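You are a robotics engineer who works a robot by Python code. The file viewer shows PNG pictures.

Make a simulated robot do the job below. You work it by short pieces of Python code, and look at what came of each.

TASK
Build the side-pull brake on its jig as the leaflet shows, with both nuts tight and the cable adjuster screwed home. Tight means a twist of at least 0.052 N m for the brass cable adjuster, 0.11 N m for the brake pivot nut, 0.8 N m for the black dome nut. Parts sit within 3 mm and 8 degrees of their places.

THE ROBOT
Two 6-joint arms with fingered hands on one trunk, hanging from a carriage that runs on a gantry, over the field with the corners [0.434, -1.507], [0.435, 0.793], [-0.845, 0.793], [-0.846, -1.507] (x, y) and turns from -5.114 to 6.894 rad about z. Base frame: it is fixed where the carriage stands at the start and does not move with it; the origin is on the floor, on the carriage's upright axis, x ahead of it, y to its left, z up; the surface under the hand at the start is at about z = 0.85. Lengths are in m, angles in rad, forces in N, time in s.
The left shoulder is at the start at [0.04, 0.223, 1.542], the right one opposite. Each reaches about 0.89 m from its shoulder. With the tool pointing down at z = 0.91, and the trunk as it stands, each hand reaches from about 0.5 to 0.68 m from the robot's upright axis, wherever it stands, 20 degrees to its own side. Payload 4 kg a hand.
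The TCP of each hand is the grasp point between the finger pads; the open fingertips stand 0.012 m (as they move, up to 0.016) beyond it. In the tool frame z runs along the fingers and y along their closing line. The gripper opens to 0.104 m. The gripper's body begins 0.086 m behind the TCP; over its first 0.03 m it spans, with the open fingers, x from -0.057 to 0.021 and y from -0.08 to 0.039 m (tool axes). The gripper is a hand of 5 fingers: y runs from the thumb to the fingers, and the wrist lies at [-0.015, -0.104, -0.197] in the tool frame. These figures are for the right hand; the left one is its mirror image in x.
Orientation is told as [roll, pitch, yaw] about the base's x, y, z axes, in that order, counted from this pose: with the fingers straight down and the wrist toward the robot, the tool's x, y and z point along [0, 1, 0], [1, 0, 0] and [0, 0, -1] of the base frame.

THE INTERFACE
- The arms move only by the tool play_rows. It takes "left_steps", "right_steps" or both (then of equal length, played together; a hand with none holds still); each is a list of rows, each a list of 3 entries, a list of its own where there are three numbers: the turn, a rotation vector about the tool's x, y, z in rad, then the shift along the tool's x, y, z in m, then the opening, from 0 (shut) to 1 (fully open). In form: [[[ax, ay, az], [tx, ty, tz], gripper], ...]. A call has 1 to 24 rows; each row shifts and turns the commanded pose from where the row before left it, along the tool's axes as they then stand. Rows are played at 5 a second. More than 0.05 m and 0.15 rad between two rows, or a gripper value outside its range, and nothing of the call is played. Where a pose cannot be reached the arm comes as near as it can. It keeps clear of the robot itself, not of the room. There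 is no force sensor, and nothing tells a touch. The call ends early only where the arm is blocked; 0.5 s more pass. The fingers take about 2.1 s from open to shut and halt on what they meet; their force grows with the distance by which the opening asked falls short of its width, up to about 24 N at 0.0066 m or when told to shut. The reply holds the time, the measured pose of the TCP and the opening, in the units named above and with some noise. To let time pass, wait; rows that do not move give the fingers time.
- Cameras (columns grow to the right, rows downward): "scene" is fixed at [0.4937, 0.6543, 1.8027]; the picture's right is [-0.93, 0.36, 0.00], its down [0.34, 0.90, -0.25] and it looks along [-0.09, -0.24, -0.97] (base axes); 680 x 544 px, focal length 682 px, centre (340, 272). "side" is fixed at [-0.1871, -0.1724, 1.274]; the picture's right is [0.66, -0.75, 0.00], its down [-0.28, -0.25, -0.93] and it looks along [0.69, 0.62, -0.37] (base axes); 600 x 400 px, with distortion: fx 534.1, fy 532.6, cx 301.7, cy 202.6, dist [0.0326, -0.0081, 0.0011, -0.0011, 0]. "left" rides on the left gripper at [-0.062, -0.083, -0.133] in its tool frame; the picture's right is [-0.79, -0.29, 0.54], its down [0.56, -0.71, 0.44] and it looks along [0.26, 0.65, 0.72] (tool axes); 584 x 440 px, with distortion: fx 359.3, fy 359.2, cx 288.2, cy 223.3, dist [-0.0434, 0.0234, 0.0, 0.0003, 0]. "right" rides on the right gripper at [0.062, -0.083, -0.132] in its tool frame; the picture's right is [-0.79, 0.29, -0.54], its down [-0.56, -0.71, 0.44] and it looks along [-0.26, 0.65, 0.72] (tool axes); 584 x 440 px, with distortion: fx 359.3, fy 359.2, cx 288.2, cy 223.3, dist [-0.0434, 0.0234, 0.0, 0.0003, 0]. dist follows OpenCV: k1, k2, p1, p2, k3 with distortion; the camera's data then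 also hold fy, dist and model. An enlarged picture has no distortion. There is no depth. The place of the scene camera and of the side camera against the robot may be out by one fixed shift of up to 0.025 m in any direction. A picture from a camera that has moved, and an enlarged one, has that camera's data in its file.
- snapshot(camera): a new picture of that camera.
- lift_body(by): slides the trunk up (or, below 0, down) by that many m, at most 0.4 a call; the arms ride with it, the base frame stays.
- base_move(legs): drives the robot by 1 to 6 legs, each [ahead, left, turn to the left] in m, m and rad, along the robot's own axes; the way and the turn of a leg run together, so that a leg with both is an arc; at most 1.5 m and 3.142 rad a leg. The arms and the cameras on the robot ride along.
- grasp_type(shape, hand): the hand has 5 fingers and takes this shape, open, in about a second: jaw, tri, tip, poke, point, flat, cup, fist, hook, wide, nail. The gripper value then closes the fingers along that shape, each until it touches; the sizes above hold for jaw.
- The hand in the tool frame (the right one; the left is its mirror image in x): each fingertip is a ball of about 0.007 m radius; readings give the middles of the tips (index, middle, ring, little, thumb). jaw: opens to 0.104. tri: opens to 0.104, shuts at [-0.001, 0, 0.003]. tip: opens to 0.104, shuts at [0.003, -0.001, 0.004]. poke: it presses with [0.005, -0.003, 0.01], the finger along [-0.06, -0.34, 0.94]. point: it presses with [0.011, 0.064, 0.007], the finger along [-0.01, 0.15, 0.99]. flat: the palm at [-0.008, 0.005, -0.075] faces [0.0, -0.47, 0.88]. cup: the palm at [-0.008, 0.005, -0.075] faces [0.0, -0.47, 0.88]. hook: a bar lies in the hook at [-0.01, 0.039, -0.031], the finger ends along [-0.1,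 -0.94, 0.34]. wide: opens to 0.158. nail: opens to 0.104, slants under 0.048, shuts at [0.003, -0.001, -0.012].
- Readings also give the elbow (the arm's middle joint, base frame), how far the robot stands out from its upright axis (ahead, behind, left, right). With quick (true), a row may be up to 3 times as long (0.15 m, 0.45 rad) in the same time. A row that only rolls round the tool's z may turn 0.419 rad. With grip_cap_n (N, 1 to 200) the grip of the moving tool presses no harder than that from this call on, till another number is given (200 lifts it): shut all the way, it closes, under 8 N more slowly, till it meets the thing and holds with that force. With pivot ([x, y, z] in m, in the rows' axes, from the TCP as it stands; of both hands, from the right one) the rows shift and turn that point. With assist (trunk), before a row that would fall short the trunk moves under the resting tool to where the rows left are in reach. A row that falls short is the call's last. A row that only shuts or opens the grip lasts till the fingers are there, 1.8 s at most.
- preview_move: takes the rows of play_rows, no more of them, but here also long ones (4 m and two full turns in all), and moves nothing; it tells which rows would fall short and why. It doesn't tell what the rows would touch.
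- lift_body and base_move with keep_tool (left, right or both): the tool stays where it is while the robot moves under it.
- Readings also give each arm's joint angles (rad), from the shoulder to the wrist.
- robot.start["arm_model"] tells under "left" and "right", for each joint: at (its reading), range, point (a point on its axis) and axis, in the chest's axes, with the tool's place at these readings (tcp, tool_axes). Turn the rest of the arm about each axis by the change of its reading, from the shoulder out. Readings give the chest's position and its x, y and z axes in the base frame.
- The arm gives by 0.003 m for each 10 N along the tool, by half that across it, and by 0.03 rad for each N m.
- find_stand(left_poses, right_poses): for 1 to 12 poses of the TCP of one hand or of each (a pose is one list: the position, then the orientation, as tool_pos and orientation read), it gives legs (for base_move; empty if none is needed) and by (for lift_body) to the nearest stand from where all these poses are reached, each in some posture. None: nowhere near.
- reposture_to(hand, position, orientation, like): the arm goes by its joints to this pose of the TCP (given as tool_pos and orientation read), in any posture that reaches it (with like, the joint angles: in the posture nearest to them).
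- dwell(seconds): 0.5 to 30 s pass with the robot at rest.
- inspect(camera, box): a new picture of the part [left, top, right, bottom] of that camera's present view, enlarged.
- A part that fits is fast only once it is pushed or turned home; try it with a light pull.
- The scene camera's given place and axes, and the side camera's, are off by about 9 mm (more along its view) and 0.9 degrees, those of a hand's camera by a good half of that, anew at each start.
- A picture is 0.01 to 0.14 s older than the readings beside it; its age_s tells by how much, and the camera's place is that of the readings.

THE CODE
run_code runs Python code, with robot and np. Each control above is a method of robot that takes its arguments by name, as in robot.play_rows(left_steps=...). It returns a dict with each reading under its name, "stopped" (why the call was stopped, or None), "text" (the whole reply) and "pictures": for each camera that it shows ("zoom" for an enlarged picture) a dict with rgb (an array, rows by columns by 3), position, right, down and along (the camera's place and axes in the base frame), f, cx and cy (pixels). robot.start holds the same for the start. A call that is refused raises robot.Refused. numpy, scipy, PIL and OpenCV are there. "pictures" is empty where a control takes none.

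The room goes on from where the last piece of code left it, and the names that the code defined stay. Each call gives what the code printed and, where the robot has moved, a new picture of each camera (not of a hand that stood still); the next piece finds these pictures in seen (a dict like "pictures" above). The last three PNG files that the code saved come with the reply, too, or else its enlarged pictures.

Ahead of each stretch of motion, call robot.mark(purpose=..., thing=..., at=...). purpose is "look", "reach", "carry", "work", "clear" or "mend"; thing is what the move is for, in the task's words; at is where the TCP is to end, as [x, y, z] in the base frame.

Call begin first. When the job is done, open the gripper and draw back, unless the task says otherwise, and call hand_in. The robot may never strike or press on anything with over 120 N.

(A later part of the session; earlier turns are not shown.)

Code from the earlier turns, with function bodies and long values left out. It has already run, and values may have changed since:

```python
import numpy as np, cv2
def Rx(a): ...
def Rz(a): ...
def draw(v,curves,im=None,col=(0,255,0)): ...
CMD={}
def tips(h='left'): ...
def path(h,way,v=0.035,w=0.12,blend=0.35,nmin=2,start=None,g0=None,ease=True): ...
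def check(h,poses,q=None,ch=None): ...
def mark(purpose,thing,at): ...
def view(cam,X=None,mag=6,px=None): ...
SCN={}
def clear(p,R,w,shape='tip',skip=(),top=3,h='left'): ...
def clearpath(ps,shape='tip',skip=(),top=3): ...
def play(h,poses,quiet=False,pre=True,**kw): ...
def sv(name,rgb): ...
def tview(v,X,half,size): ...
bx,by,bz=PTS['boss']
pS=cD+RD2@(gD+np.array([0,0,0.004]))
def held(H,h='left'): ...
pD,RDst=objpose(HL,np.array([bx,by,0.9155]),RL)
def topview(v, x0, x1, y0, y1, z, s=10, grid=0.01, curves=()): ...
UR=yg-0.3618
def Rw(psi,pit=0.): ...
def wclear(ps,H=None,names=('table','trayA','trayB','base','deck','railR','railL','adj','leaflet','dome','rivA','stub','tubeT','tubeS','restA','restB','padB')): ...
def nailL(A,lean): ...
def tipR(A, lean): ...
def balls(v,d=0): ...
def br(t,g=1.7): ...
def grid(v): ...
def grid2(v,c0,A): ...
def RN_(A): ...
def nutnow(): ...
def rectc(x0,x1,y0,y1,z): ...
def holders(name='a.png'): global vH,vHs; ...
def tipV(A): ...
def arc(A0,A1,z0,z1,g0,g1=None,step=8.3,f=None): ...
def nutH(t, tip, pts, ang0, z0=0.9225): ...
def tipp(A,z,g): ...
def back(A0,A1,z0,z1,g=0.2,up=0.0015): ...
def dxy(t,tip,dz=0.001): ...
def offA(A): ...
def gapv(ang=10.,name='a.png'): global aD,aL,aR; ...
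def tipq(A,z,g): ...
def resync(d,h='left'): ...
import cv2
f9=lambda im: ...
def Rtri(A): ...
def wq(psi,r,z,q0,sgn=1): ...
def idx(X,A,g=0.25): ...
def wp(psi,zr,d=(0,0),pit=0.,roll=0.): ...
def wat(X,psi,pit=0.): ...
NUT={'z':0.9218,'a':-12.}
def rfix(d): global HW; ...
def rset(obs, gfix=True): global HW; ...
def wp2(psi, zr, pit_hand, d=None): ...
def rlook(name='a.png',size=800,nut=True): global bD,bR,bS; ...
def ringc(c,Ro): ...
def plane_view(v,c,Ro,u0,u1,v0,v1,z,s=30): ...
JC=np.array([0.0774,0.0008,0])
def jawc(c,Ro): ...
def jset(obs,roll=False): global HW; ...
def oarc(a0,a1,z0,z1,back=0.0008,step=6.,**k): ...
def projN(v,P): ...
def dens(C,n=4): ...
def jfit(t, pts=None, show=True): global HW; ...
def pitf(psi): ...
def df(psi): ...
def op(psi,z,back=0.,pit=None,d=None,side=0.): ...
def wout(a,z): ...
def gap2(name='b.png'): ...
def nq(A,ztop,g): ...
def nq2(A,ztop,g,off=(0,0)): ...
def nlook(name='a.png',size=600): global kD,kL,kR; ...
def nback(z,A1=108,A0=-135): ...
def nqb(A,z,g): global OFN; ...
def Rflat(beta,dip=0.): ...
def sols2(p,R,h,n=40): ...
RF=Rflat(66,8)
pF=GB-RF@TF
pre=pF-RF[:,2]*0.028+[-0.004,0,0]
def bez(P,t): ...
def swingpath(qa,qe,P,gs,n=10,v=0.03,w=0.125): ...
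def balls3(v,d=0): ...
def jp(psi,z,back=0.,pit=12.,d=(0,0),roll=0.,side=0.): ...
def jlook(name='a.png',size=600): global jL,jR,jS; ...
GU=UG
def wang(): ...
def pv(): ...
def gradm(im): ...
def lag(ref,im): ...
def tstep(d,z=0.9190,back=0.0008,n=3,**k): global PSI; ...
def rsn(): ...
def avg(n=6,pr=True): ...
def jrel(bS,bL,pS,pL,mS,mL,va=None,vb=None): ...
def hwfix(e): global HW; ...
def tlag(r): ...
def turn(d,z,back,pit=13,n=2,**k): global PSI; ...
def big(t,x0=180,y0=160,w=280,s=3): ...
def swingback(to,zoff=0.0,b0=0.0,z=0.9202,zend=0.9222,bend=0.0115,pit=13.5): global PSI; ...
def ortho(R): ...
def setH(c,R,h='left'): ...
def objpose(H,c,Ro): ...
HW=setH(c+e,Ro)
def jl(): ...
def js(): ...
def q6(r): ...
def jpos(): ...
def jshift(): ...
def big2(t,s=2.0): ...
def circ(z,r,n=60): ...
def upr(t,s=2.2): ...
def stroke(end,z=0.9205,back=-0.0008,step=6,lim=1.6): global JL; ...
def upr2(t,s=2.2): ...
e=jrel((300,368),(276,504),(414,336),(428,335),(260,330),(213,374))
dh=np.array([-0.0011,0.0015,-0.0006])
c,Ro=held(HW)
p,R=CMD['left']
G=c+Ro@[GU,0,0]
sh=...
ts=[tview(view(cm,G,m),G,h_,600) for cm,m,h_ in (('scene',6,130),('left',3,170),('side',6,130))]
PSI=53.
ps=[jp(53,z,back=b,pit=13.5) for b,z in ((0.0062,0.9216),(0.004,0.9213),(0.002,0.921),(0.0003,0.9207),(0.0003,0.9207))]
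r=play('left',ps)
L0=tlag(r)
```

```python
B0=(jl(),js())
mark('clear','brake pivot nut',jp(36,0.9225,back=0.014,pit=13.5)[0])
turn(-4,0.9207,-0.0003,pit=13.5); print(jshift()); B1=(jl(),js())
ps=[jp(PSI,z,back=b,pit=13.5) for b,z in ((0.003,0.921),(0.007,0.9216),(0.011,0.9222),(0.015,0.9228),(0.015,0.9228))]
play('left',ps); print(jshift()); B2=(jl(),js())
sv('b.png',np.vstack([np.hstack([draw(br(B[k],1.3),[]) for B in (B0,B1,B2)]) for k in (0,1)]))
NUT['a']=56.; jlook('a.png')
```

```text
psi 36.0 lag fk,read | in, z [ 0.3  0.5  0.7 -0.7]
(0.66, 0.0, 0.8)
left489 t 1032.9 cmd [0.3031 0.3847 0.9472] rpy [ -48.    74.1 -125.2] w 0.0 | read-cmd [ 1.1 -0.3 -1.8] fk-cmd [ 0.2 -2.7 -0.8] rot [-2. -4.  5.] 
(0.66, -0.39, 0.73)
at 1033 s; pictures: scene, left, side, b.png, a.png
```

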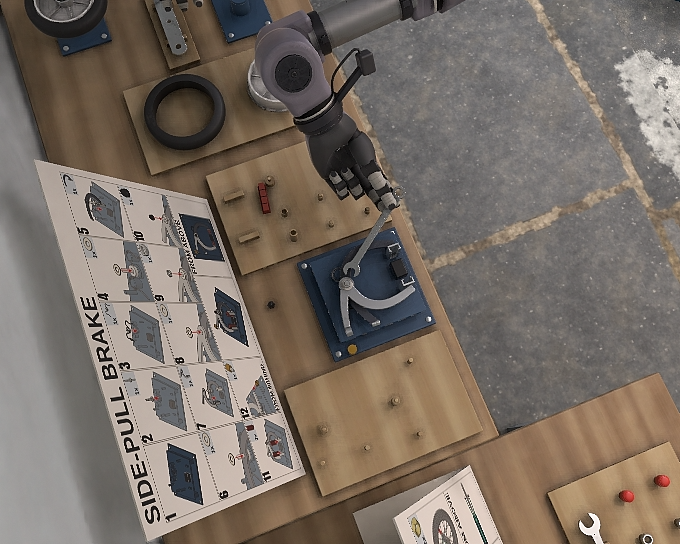

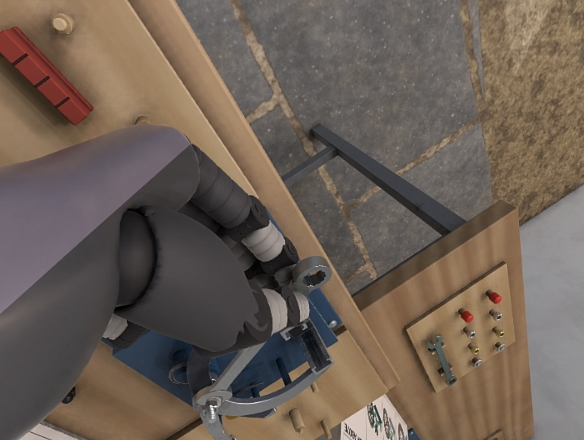

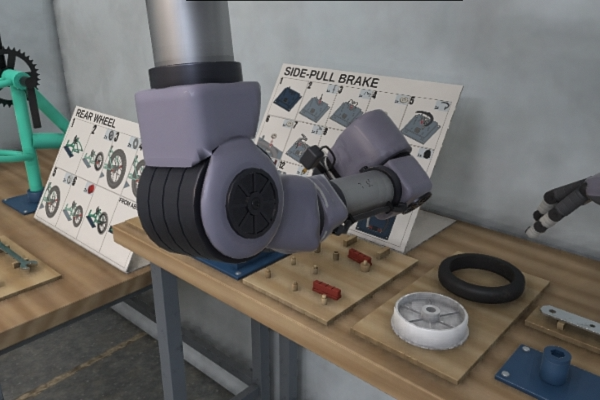

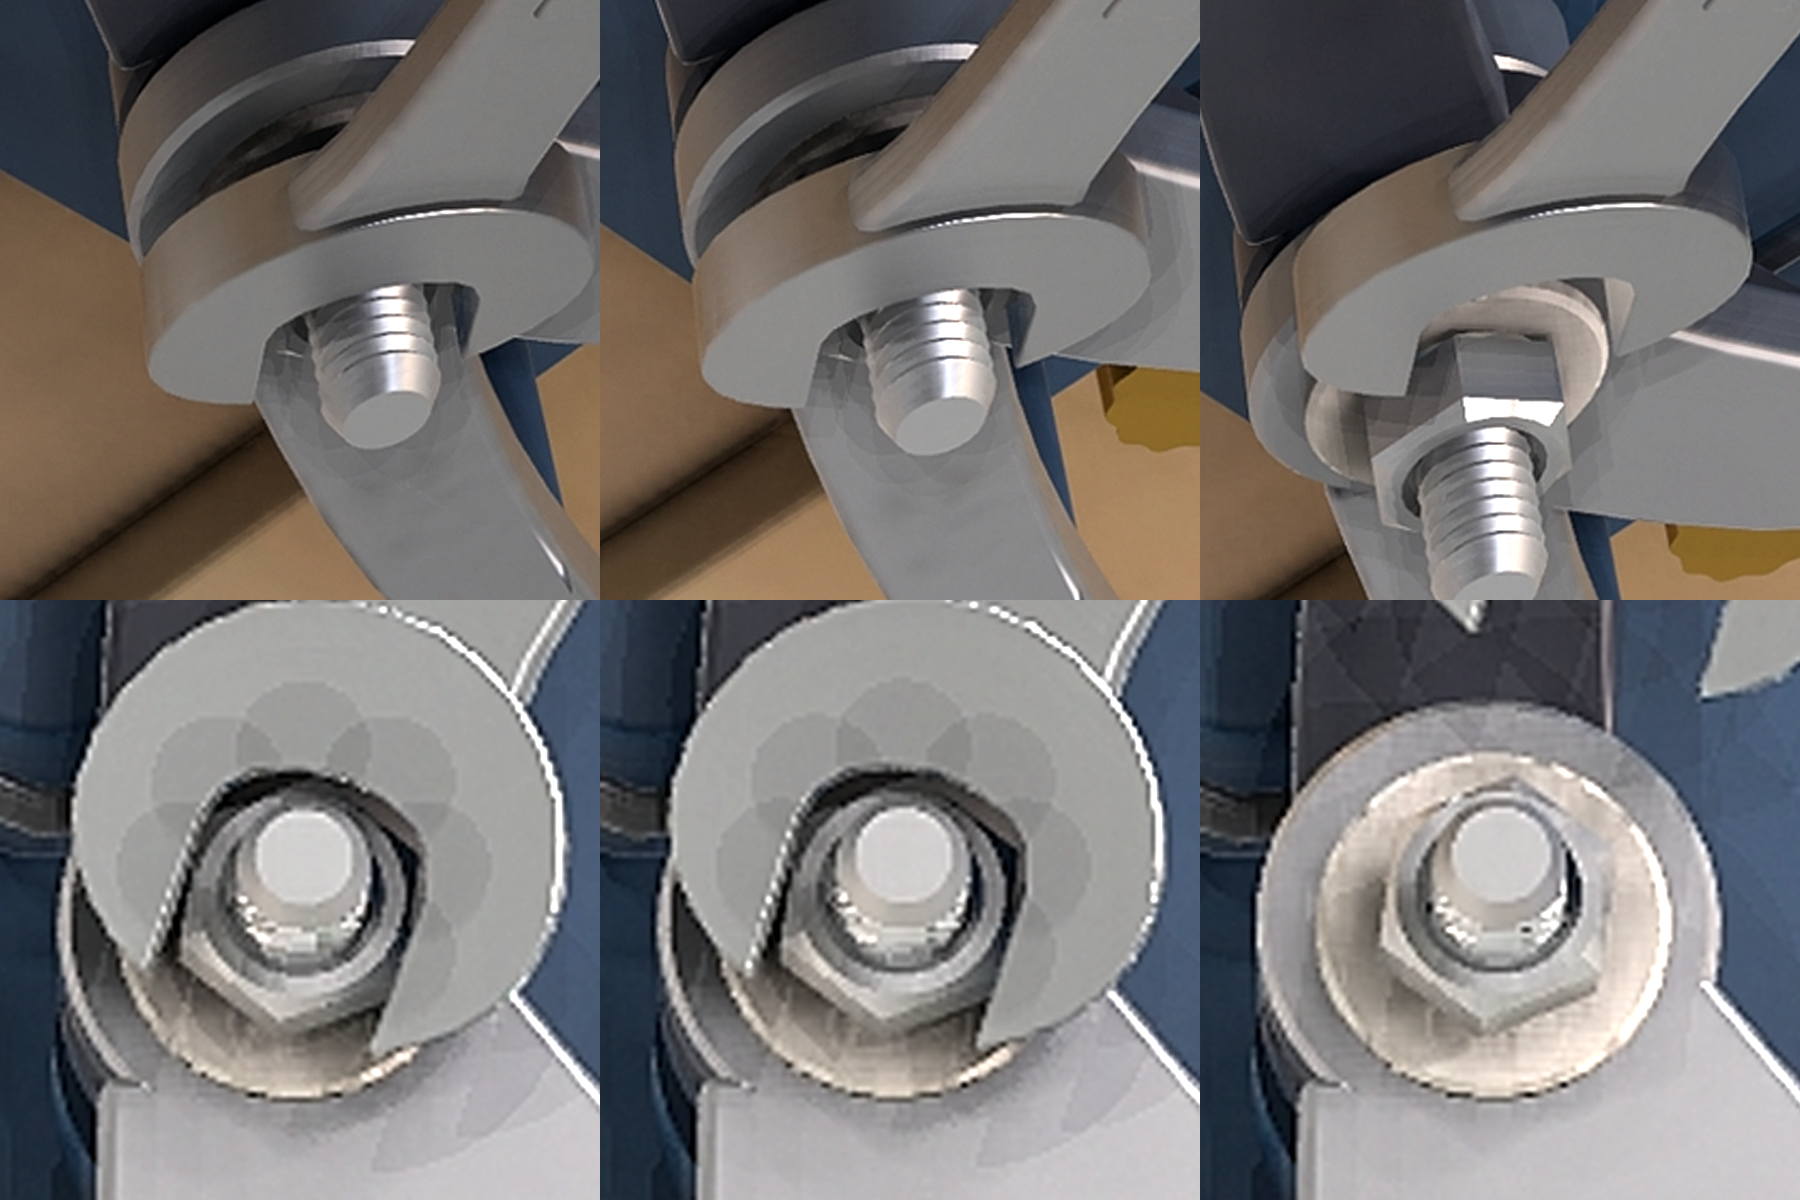

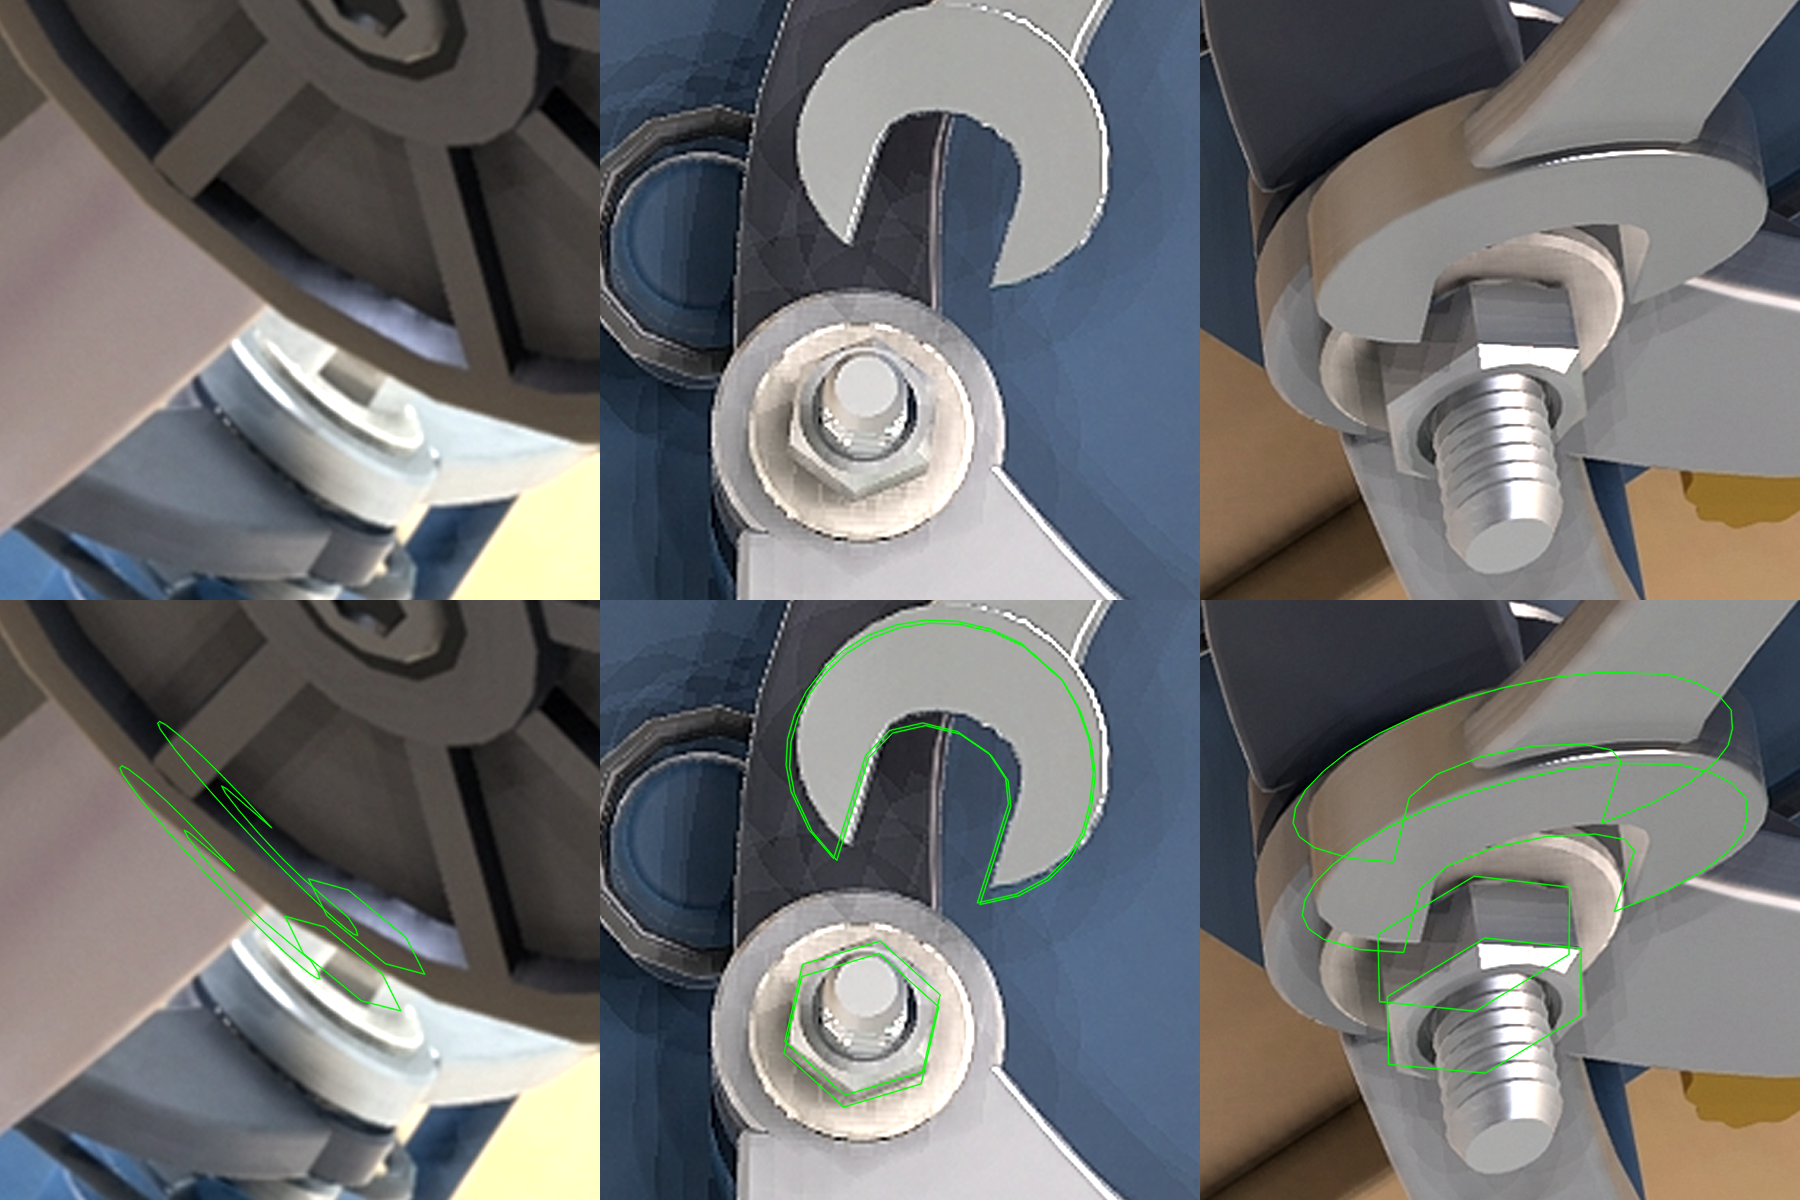

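```python
e=jrel((268,385),(303,546),(394,286),(428,303),(250,243),(222,343)); hwfix(e*0.8)
print(pF,RF.round(2),pre if 'pre' in globals() else None)
def wpose(ringxy,psi,z,pit=0.,g=0.0):
    # wrench with its ring centre over ringxy, z = height of the shaft's middle over the block's middle
    Ro=Rw(psi,pit); u=(0.317-ringxy[0])/Ro[0,0]+UR
    c=np.array([ringxy[0],ringxy[1],0])-Ro@[UR,0,0]; c[2]=z-(Ro@[u,0,0])[2]
    p,R=objpose(HW,c,Ro); return p,R,g
PK=(0.2522,0.4650)
p,R,_=wpose(PK,0.,0.9014); print(p,R.round(2),clear(p,R,0.003,'tri',skip=('wrench','ring')),clear(p,R,0.016,'tri',skip=('wrench','ring')))
alln=[n for n in SCN if n not in('wrench','ring')]
print(wclear([(p,R,0)],names=alln))
print(SCN['hD'],SCN['hL'],SCN['bigR'],SCN['bigL'],SCN['boss'])
```

```text
B-BT [ 0.  -0.5  1.3] ep [-1.4 -0.2 -0.7] em [-1.4 -0.  -0.7] in,side,z [-1.   1.  -0.7]
[0.2729 0.4687 0.9017] [[ 0.91 -0.06  0.4 ]
 [-0.41 -0.13  0.9 ]
 [ 0.   -0.99 -0.14]] [0.2576 0.4433 0.9056]
[0.2692 0.4601 0.9009] [[ 0.91 -0.03  0.41]
 [-0.41 -0.02  0.91]
 [-0.02 -1.   -0.03]] [(9.5, 'middle', 'table'), (9.7, 'little', 'trayA'), (10.1, 'ring', 'table')] [(7.5, 'middle', 'table'), (9.7, 'little', 'trayA'), (10.1, 'ring', 'table')]
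[(0.0, 'block', 0), (3.5, 'hub', 0), (4.8, 'dk0', 0), (5.1, 'lt1', 0), (5.3, 'boss', 0), (5.5, 'dkt', 0)]
('box', [np.float64(0.3091433014447891), np.float64(0.43158801725039975), 0.884], [np.float64(0.3251433014447891), np.float64(0.4403880172503997), 0.9215]) ('box', [np.float64(0.3091433014447891), np.float64(0.48438801725039976), 0.884], [np.float64(0.3251433014447891), np.float64(0.49318801725039974), 0.9215]) ('cyl', np.float64(0.39874644355649336), np.float64(0.44125213879062647), 0.007, np.float64(0.90249587047926)) ('cyl', np.float64(0.39874644355649336), np.float64(0.4842521387906265), 0.007, np.float64(0.90249587047926)) ('cyl', np.float64(0.39474644355649335), np.float64(0.4627521387906265), 0.011, np.float64(0.8949958704792601))
at 1033 s; pictures: none, as the robot has not moved
```

```python
def wpose(ringxy,psi,z,pit=0.,g=0.0,roll=0.):
    Ro=Rw(psi,pit)@Rx(np.radians(roll)); u=(0.317-ringxy[0])/Ro[0,0]+UR
    c=np.array([ringxy[0],ringxy[1],0])-Ro@[UR,0,0]; c[2]=z-(Ro@[u,0,0])[2]
    p,R=objpose(HW,c,Ro); return p,R,g
PK=(0.2520,0.4635)
print([wpose(PK,0,0.9014,roll=r_)[1][2,2] for r_ in (-3,3)])
RL=-3 if wpose(PK,0,0.9014,roll=-3)[1][2,2]<wpose(PK,0,0.9014,roll=3)[1][2,2] else 3
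way=[jp(20,0.924,back=0.018,pit=12.5),wpose((0.2525,0.4615),1,0.9335,pit=10),wpose((0.2505,0.4635),0,0.917,pit=4,roll=RL),wpose((0.2505,0.4635),0,0.9065,roll=RL)]
ps=path('left',way,v=0.012,w=0.08); ps+=[ps[-1]]
print(len(ps),wclear(ps,names=alln),clearpath(ps,'tri',skip=('wrench','ring')),check('left',ps) is not None)
```

```text
[np.float64(-0.0805828257228379), np.float64(0.015004714182741376)]
14 [(3.5, 'hub', 0), (4.5, 'lt1', 11), (4.8, 'block', 12), (4.8, 'lt0', 11), (6.0, 'dk0', 12), (6.2, 'dk1', 12)] [(17.2, 'middle', 'table', 12), (17.5, 'little', 'deck', 12), (17.8, 'middle', 'hD', 5)] True
at 1033 s; pictures: none, as the robot has not moved
```

```python
mark('carry','wrench',ps[-1][0])
play('left',ps)
def wcur():
    c,Ro=held(HW)
    a=np.linspace(0,2*np.pi,40); rg=[c+np.c_[UR+0.0088*np.cos(a),0.0088*np.sin(a),np.full(40,z)]@Ro.T for z in (0.003,-0.003)]
    sh=[c+np.array([[u,w,z] for u,w in ((-0.039,0.0049),(0.064,0.0049),(0.064,-0.0049),(-0.039,-0.0049),(-0.039,0.0049))])@Ro.T for z in (0.0014,-0.0014)]
    return jawc(c,Ro)+rg+sh
def plook(name='a.png'):
    global pS,pR,pD
    X=np.array([0.32,by,0.902]); pS=view('scene',X,4); pR=view('right',np.array([0.345,by,0.902]),4); pD=view('side',np.array([0.345,by,0.902]),5)
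    cur=wcur()+[rectc(0.308,0.326,by-0.0115,by+0.0115,0.90)]
    a=topview(pS,0.235,0.41,by-0.035,by+0.035,0.903,10,curves=cur); a=np.ascontiguousarray(np.rot90(a)) 
    b=np.hstack([cv2.resize(draw(br(v,1.5),cur),(875,660)) for v in (pR,pD)])
    sv(name,np.vstack([a[:,:1750],b[:,:a.shape[1]]]))
plook()
```

```text
left490 t 1036.0 cmd [0.2675 0.4586 0.9063] rpy [   3.6   85.5 -110. ] w 0.0 | read-cmd [-1.2 -1.3 -1.4] fk-cmd [ 0.1 -3.  -0.4] rot [ 2. -3.  7.]
at 1036 s; pictures: scene, left, side, a.png
```

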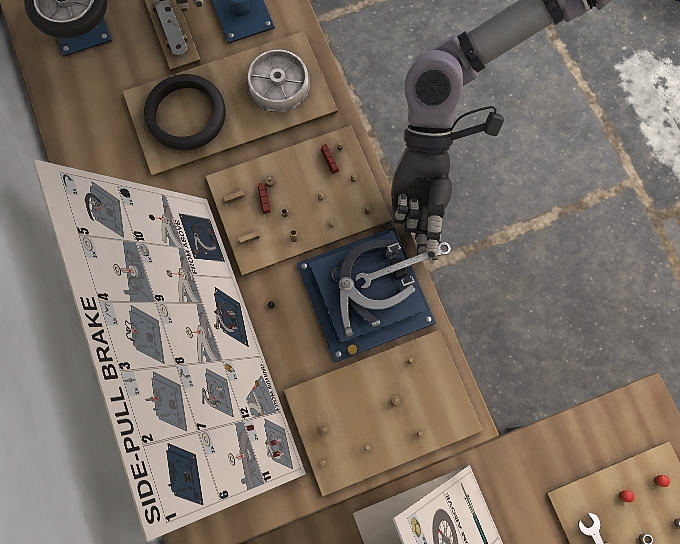

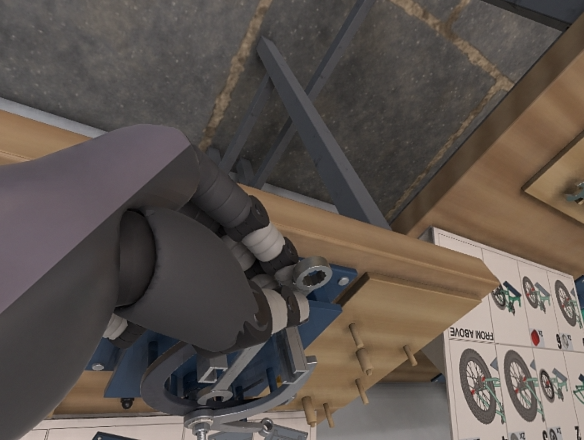

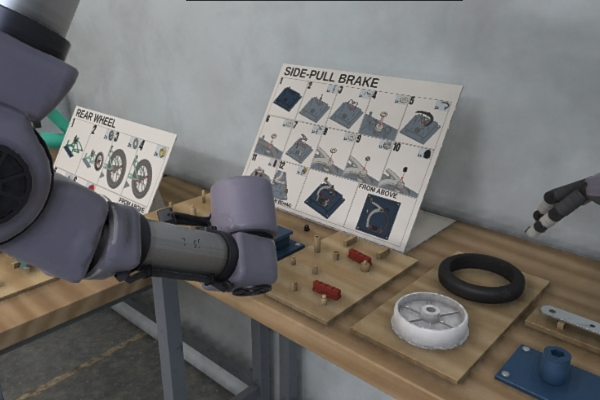

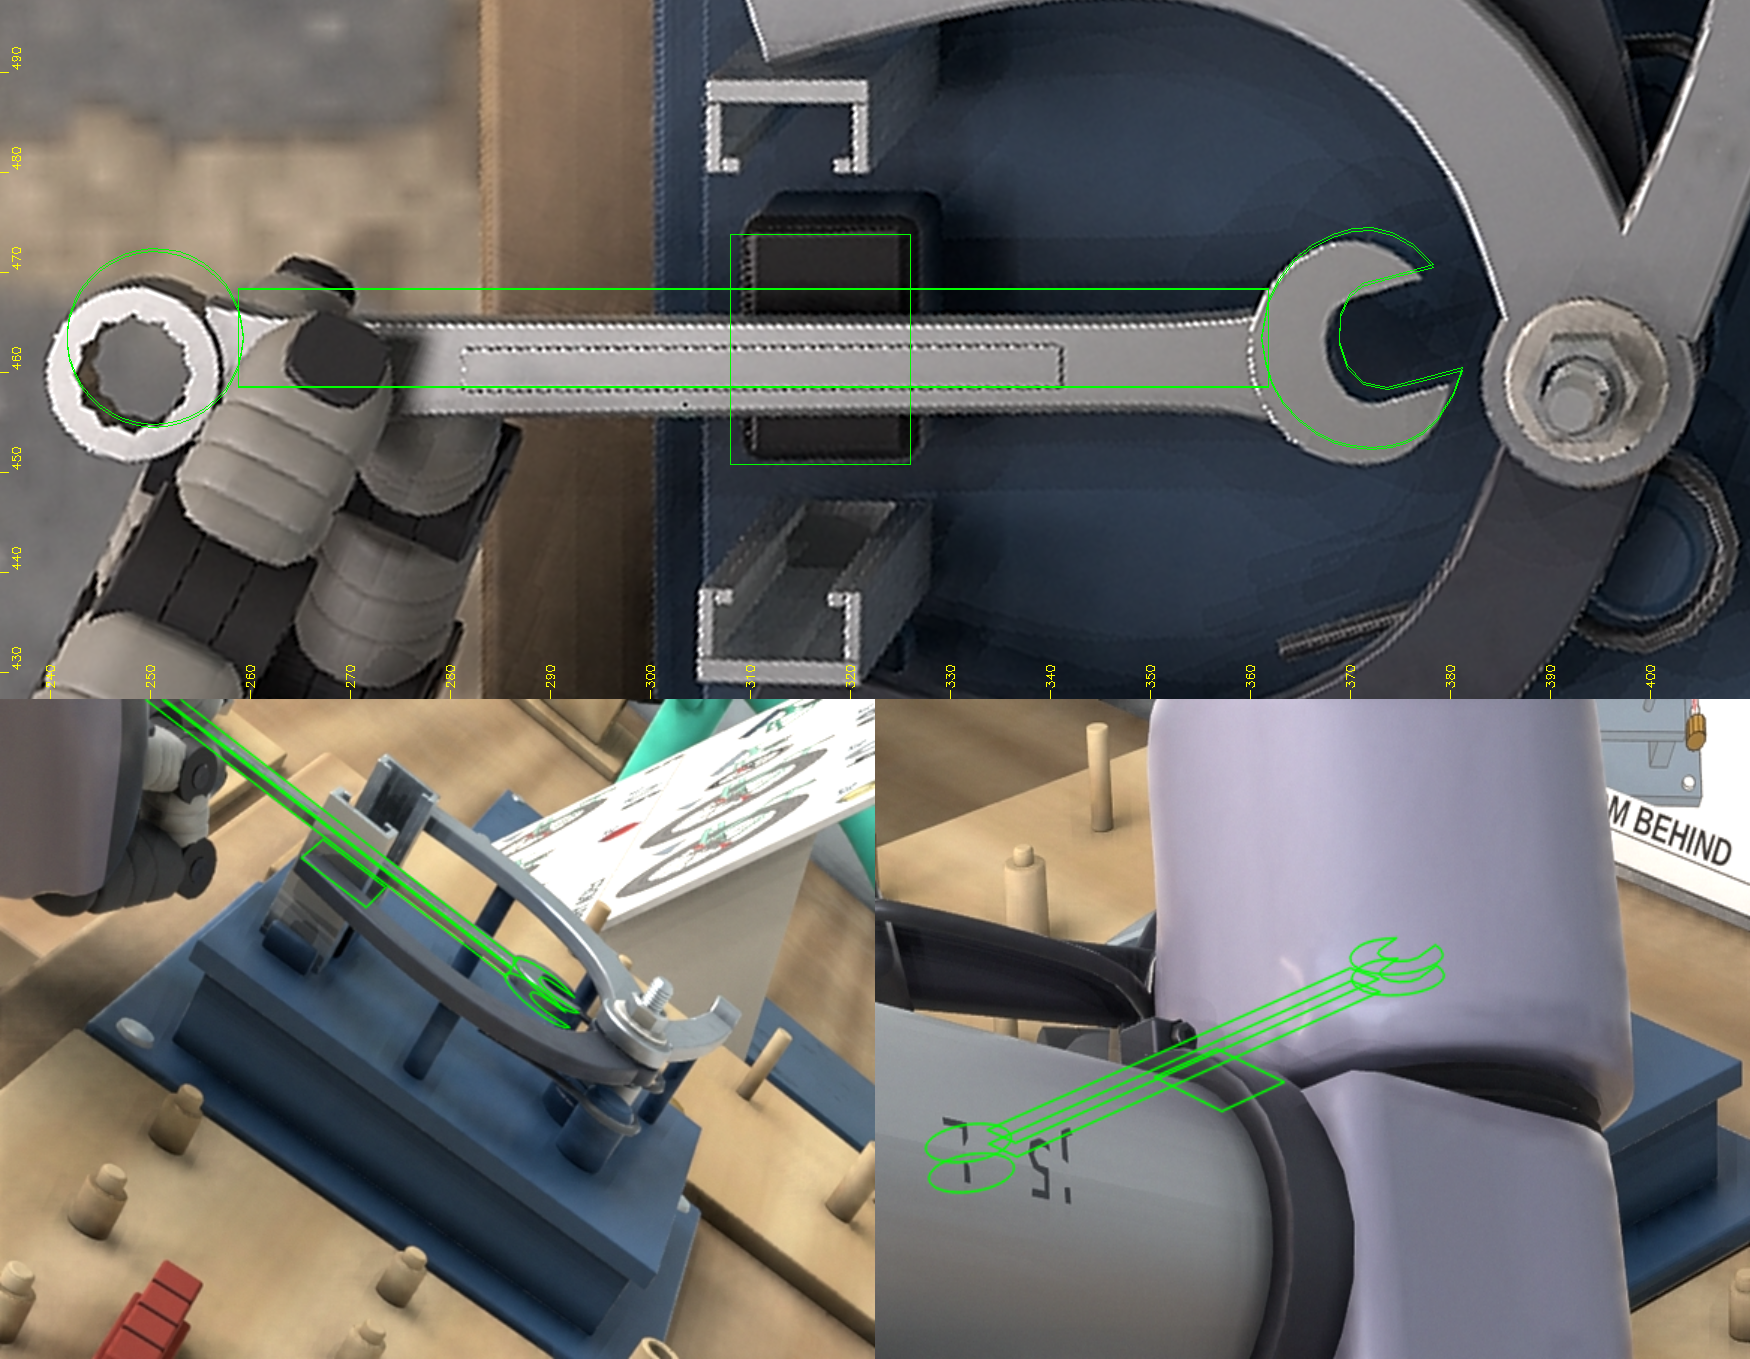

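```python
c,Ro=held(HW); J=c+Ro@JC; Rn=Rz(0.0023/0.125)@Ro; HW=setH(J-Rn@JC,Rn)
J0=jl()['rgb']
PK=(0.2527,0.4630)
ps=[wpose((0.2510,0.4625),0,0.9045,roll=RL),wpose((0.2520,0.463),0,0.903,roll=RL),wpose(PK,0,0.9019,roll=RL),wpose(PK,0,0.9019,roll=RL)]
mark('carry','wrench',ps[-1][0]); play('left',ps); print(jshift())
X=np.array([0.36,by,0.903]); t=tview(view('right',X,6),X,230,900); X2=np.array([0.295,by,0.90]); t2=tview(view('right',X2,6),X2,230,900)
sv('b.png',np.hstack([draw(br(t2,1.6),wcur()),draw(br(t,1.6),wcur())])); sv('c.png',np.hstack([J0,jl()['rgb']]))
```

```text
left491 t 1036.8 cmd [0.2696 0.4601 0.9017] rpy [   3.4   85.4 -111.3] w 0.0 | read-cmd [-0.8 -1.1 -0.1] fk-cmd [ 0.3 -2.7  0.1] rot [ 0. -2.  7.] 
(0.04, 0.0, 0.41)
at 1037 s; pictures: scene, left, side, b.png, c.png
```

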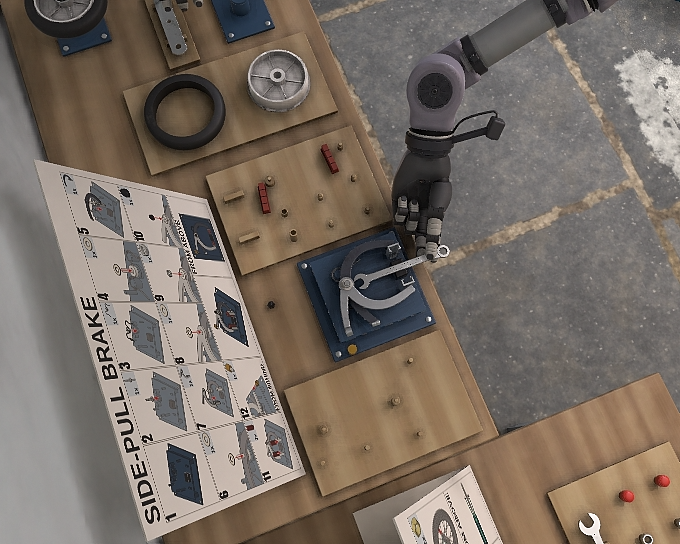

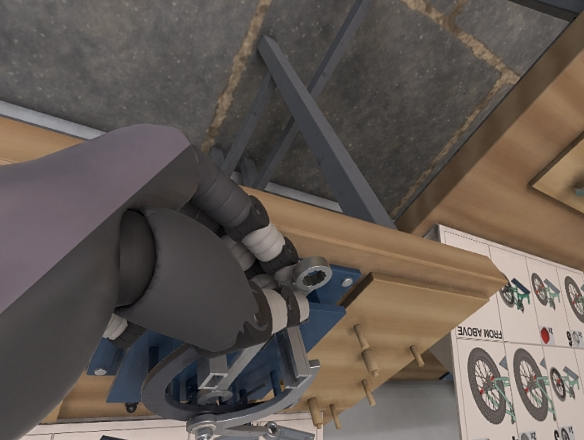

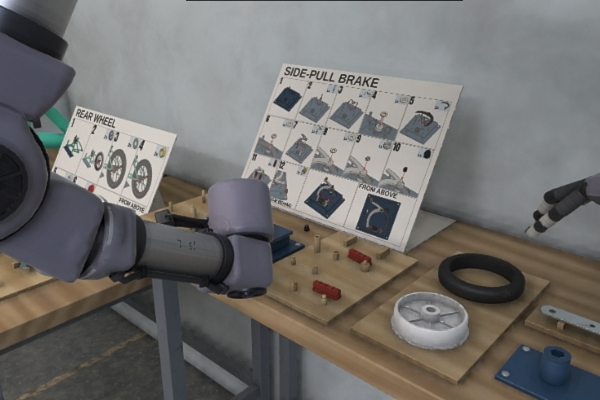

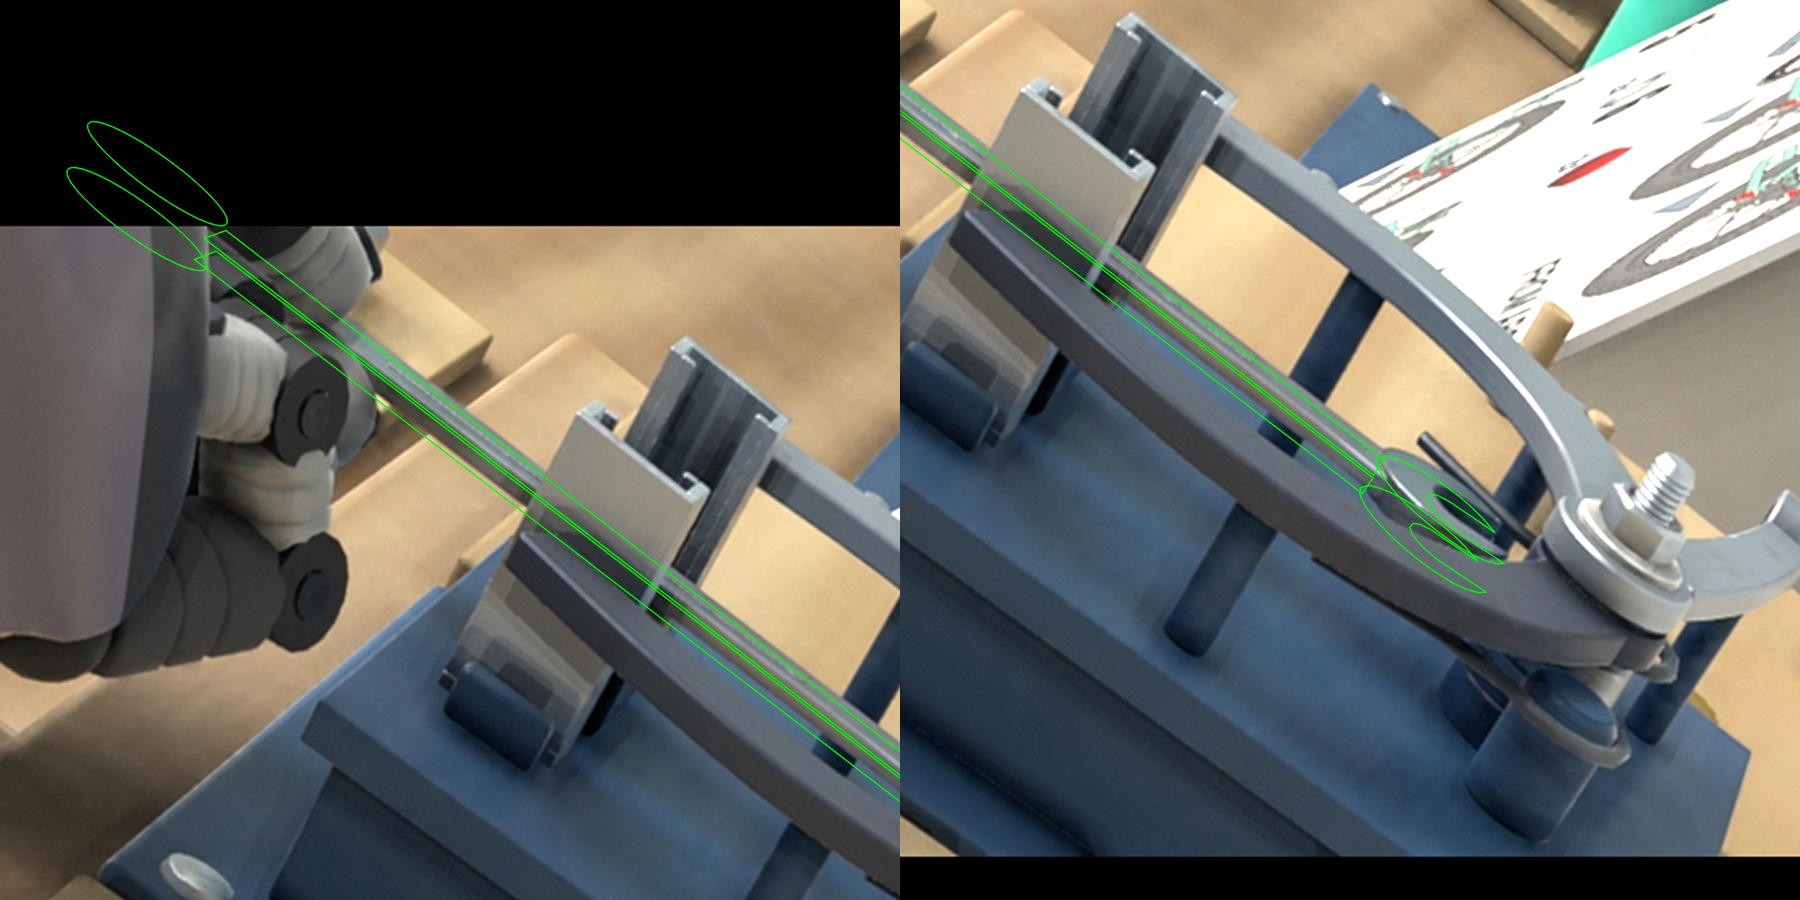

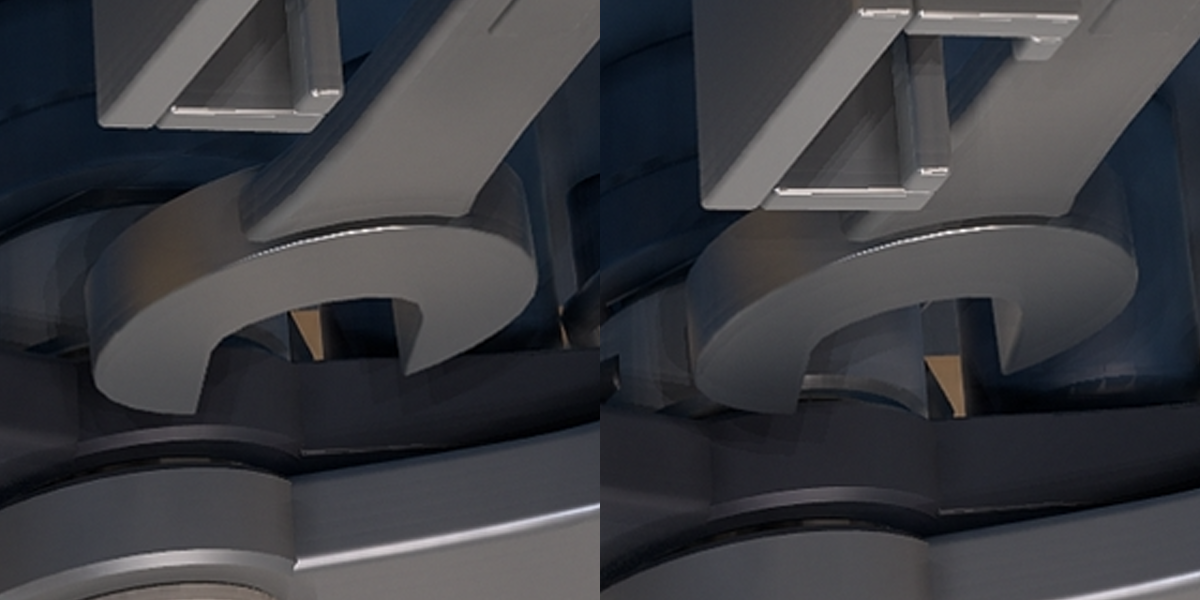

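```python
def jshift2(im0,im1,box=(215,330,200,540)):
    y0,y1,x0,x1=box; g0=gradm(im0); g1=gradm(im1)
    cc=cv2.matchTemplate(g1,g0[y0:y1,x0:x1],cv2.TM_CCOEFF_NORMED); _,mx,_,lc=cv2.minMaxLoc(cc); return round((lc[0]-x0)/25.6,2),round((lc[1]-y0)/25.6,2),round(mx,2)
ps=[wpose(PK,0,0.9011,roll=RL),wpose(PK,0,0.9007,roll=RL),wpose(PK,0,0.9007,roll=RL)]
play('left',ps); J1=jl()['rgb']; print(jshift2(J0,J1)); sv('c.png',np.hstack([J0,J1])); plook()
```

```text
left492 t 1037.5 cmd [0.2696 0.4601 0.9005] rpy [   3.4   85.4 -111.3] w 0.0 | read-cmd [-2.7  0.3 -1.3] fk-cmd [-0.7 -2.7 -0.2] rot [ 0. -2.  7.] 
(0.43, 1.99, 0.77)
at 1038 s; pictures: scene, side, c.png, a.png
```

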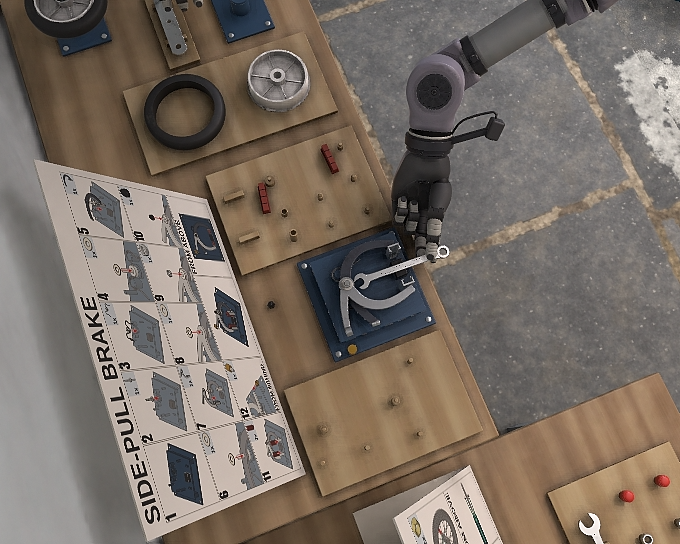

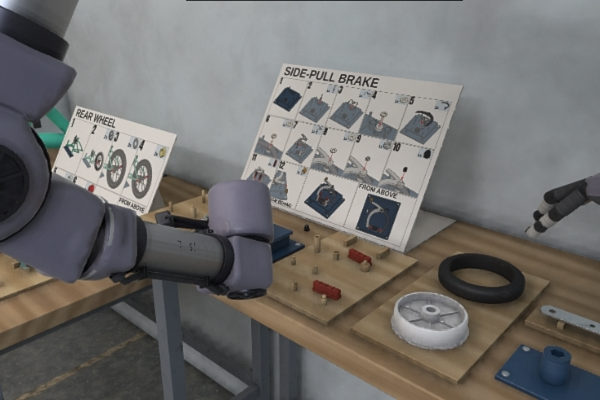

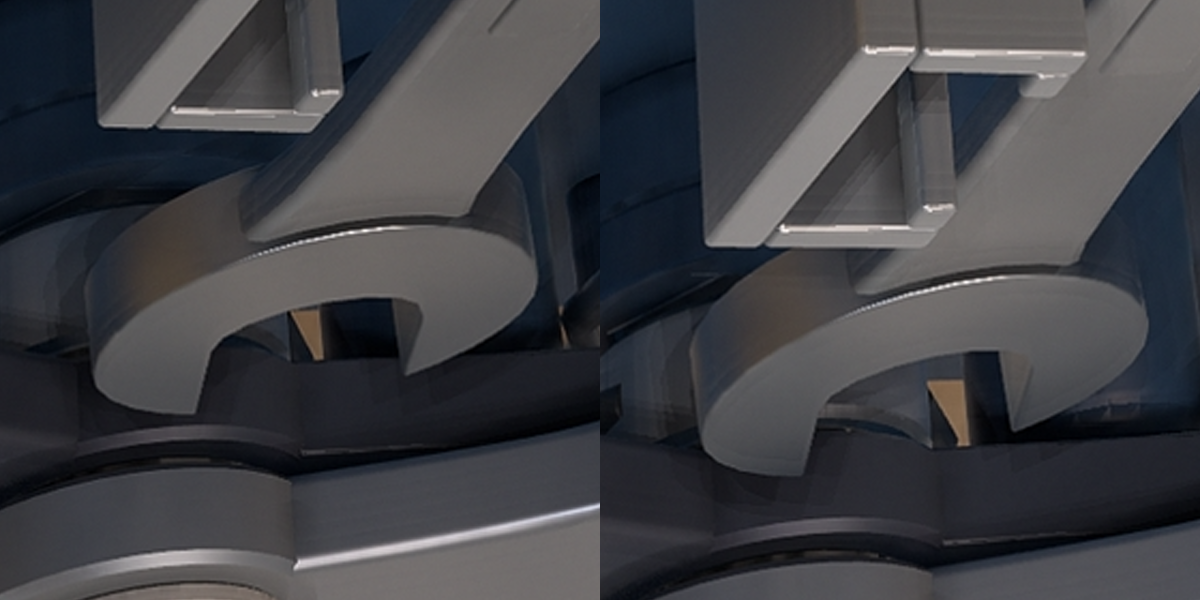

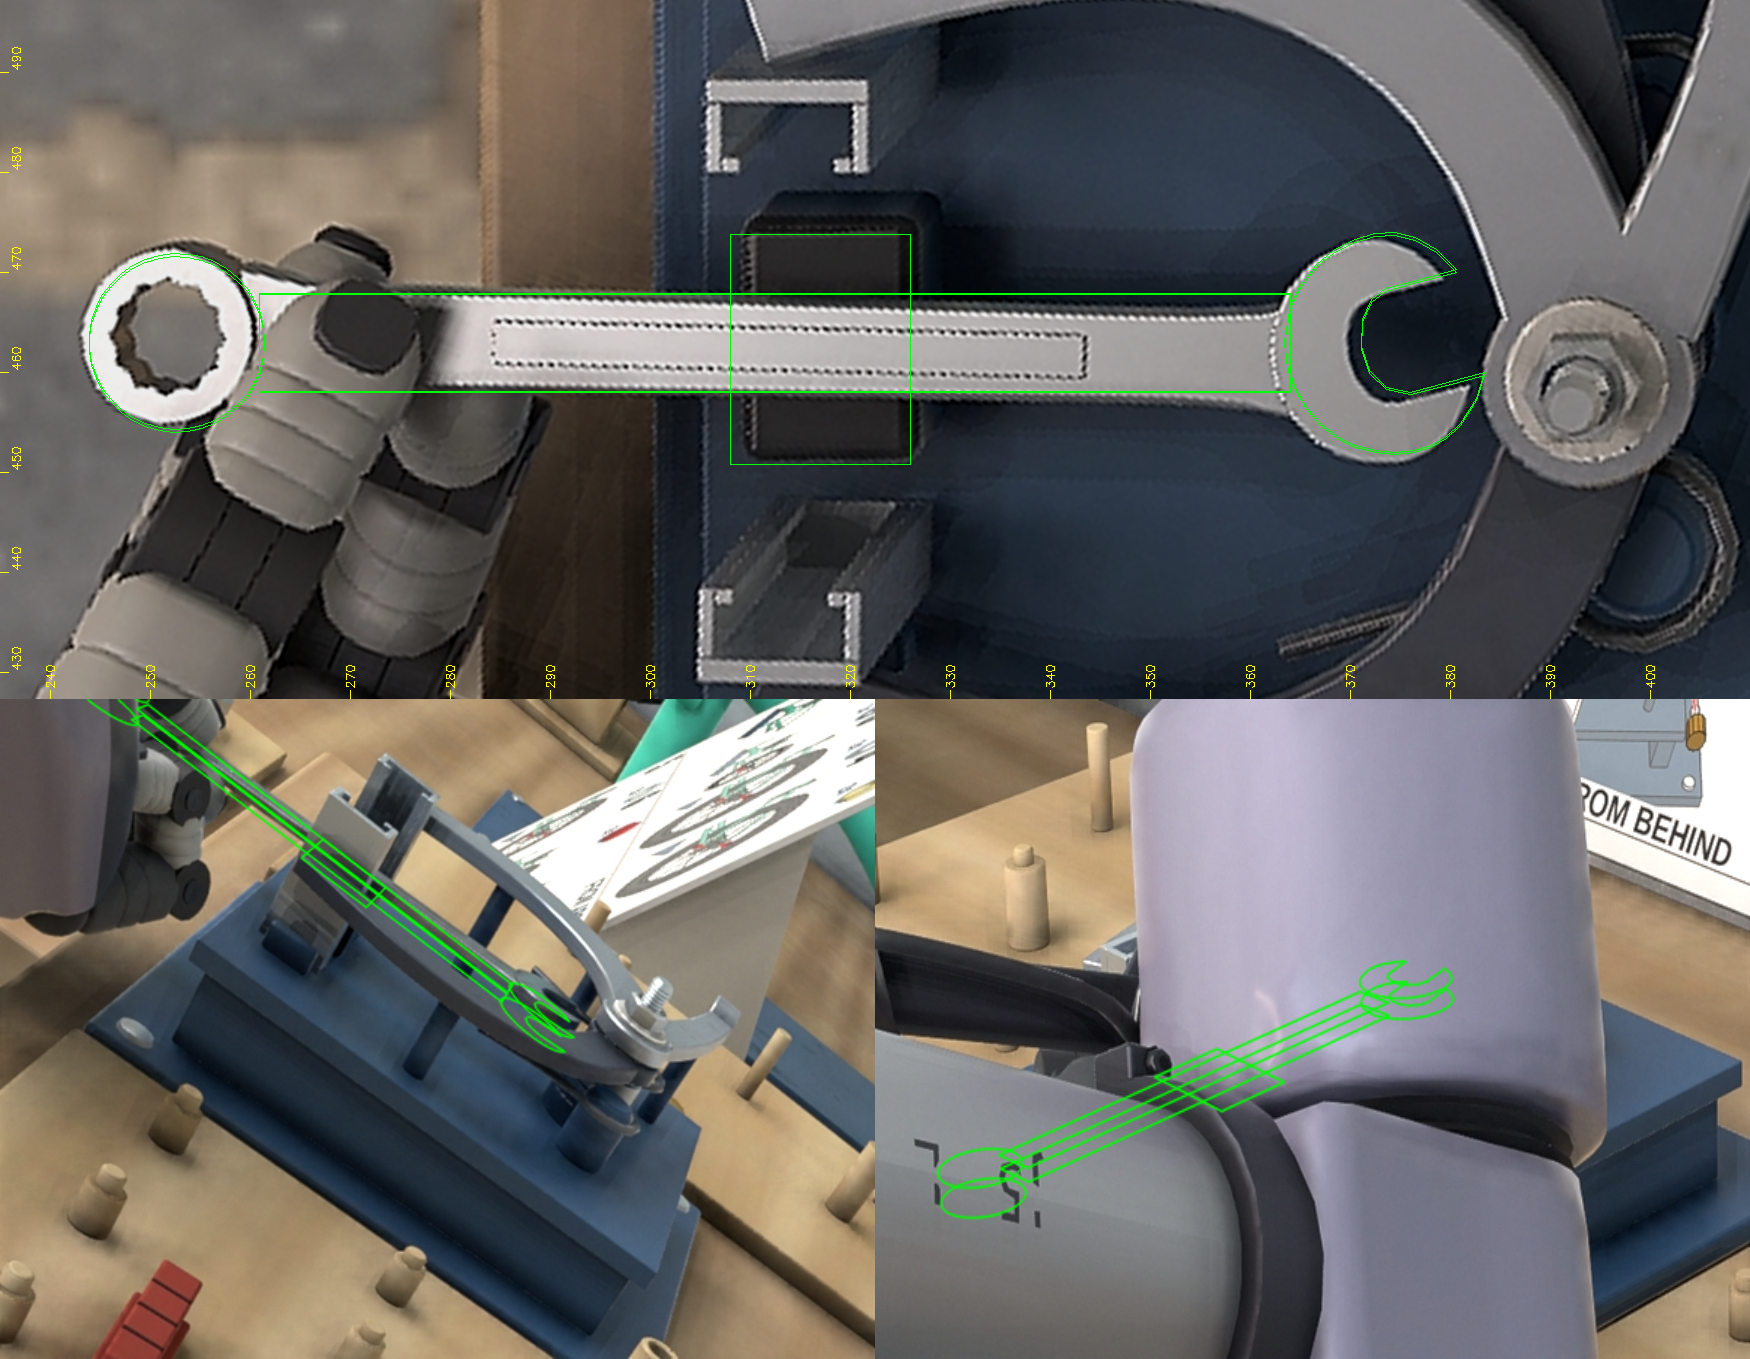

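```python
PK=(0.2539,0.4630)
ps=[wpose((0.2533,0.463),0,0.9014,roll=RL),wpose(PK,0,0.9013,roll=RL),wpose(PK,0,0.9012,roll=RL)]
p,R,_=ps[-1]
ps+=[(p,R,0.02),(p,R,0.04),(p,R,0.06),(p,R,0.06)]
mark('clear','wrench',p); play('left',ps); plook(); print(tips('left').round(4))
```

```text
left493 t 1039.4 cmd [0.2708 0.4601 0.901 ] rpy [   3.8   85.7 -111. ] w 0.0076 | read-cmd [-0.8 -0.9 -0.1] fk-cmd [-0.4 -3.3 -0.5] rot [ 4. -4.  5.] 
[[-0.0058  0.0091  0.0042]
 [ 0.01    0.0089  0.0026]
 [ 0.0267 -0.0052 -0.0652]
 [ 0.0436 -0.0061 -0.0705]
 [-0.001  -0.0106  0.0022]]
at 1039 s; pictures: scene, left, side, a.png
```

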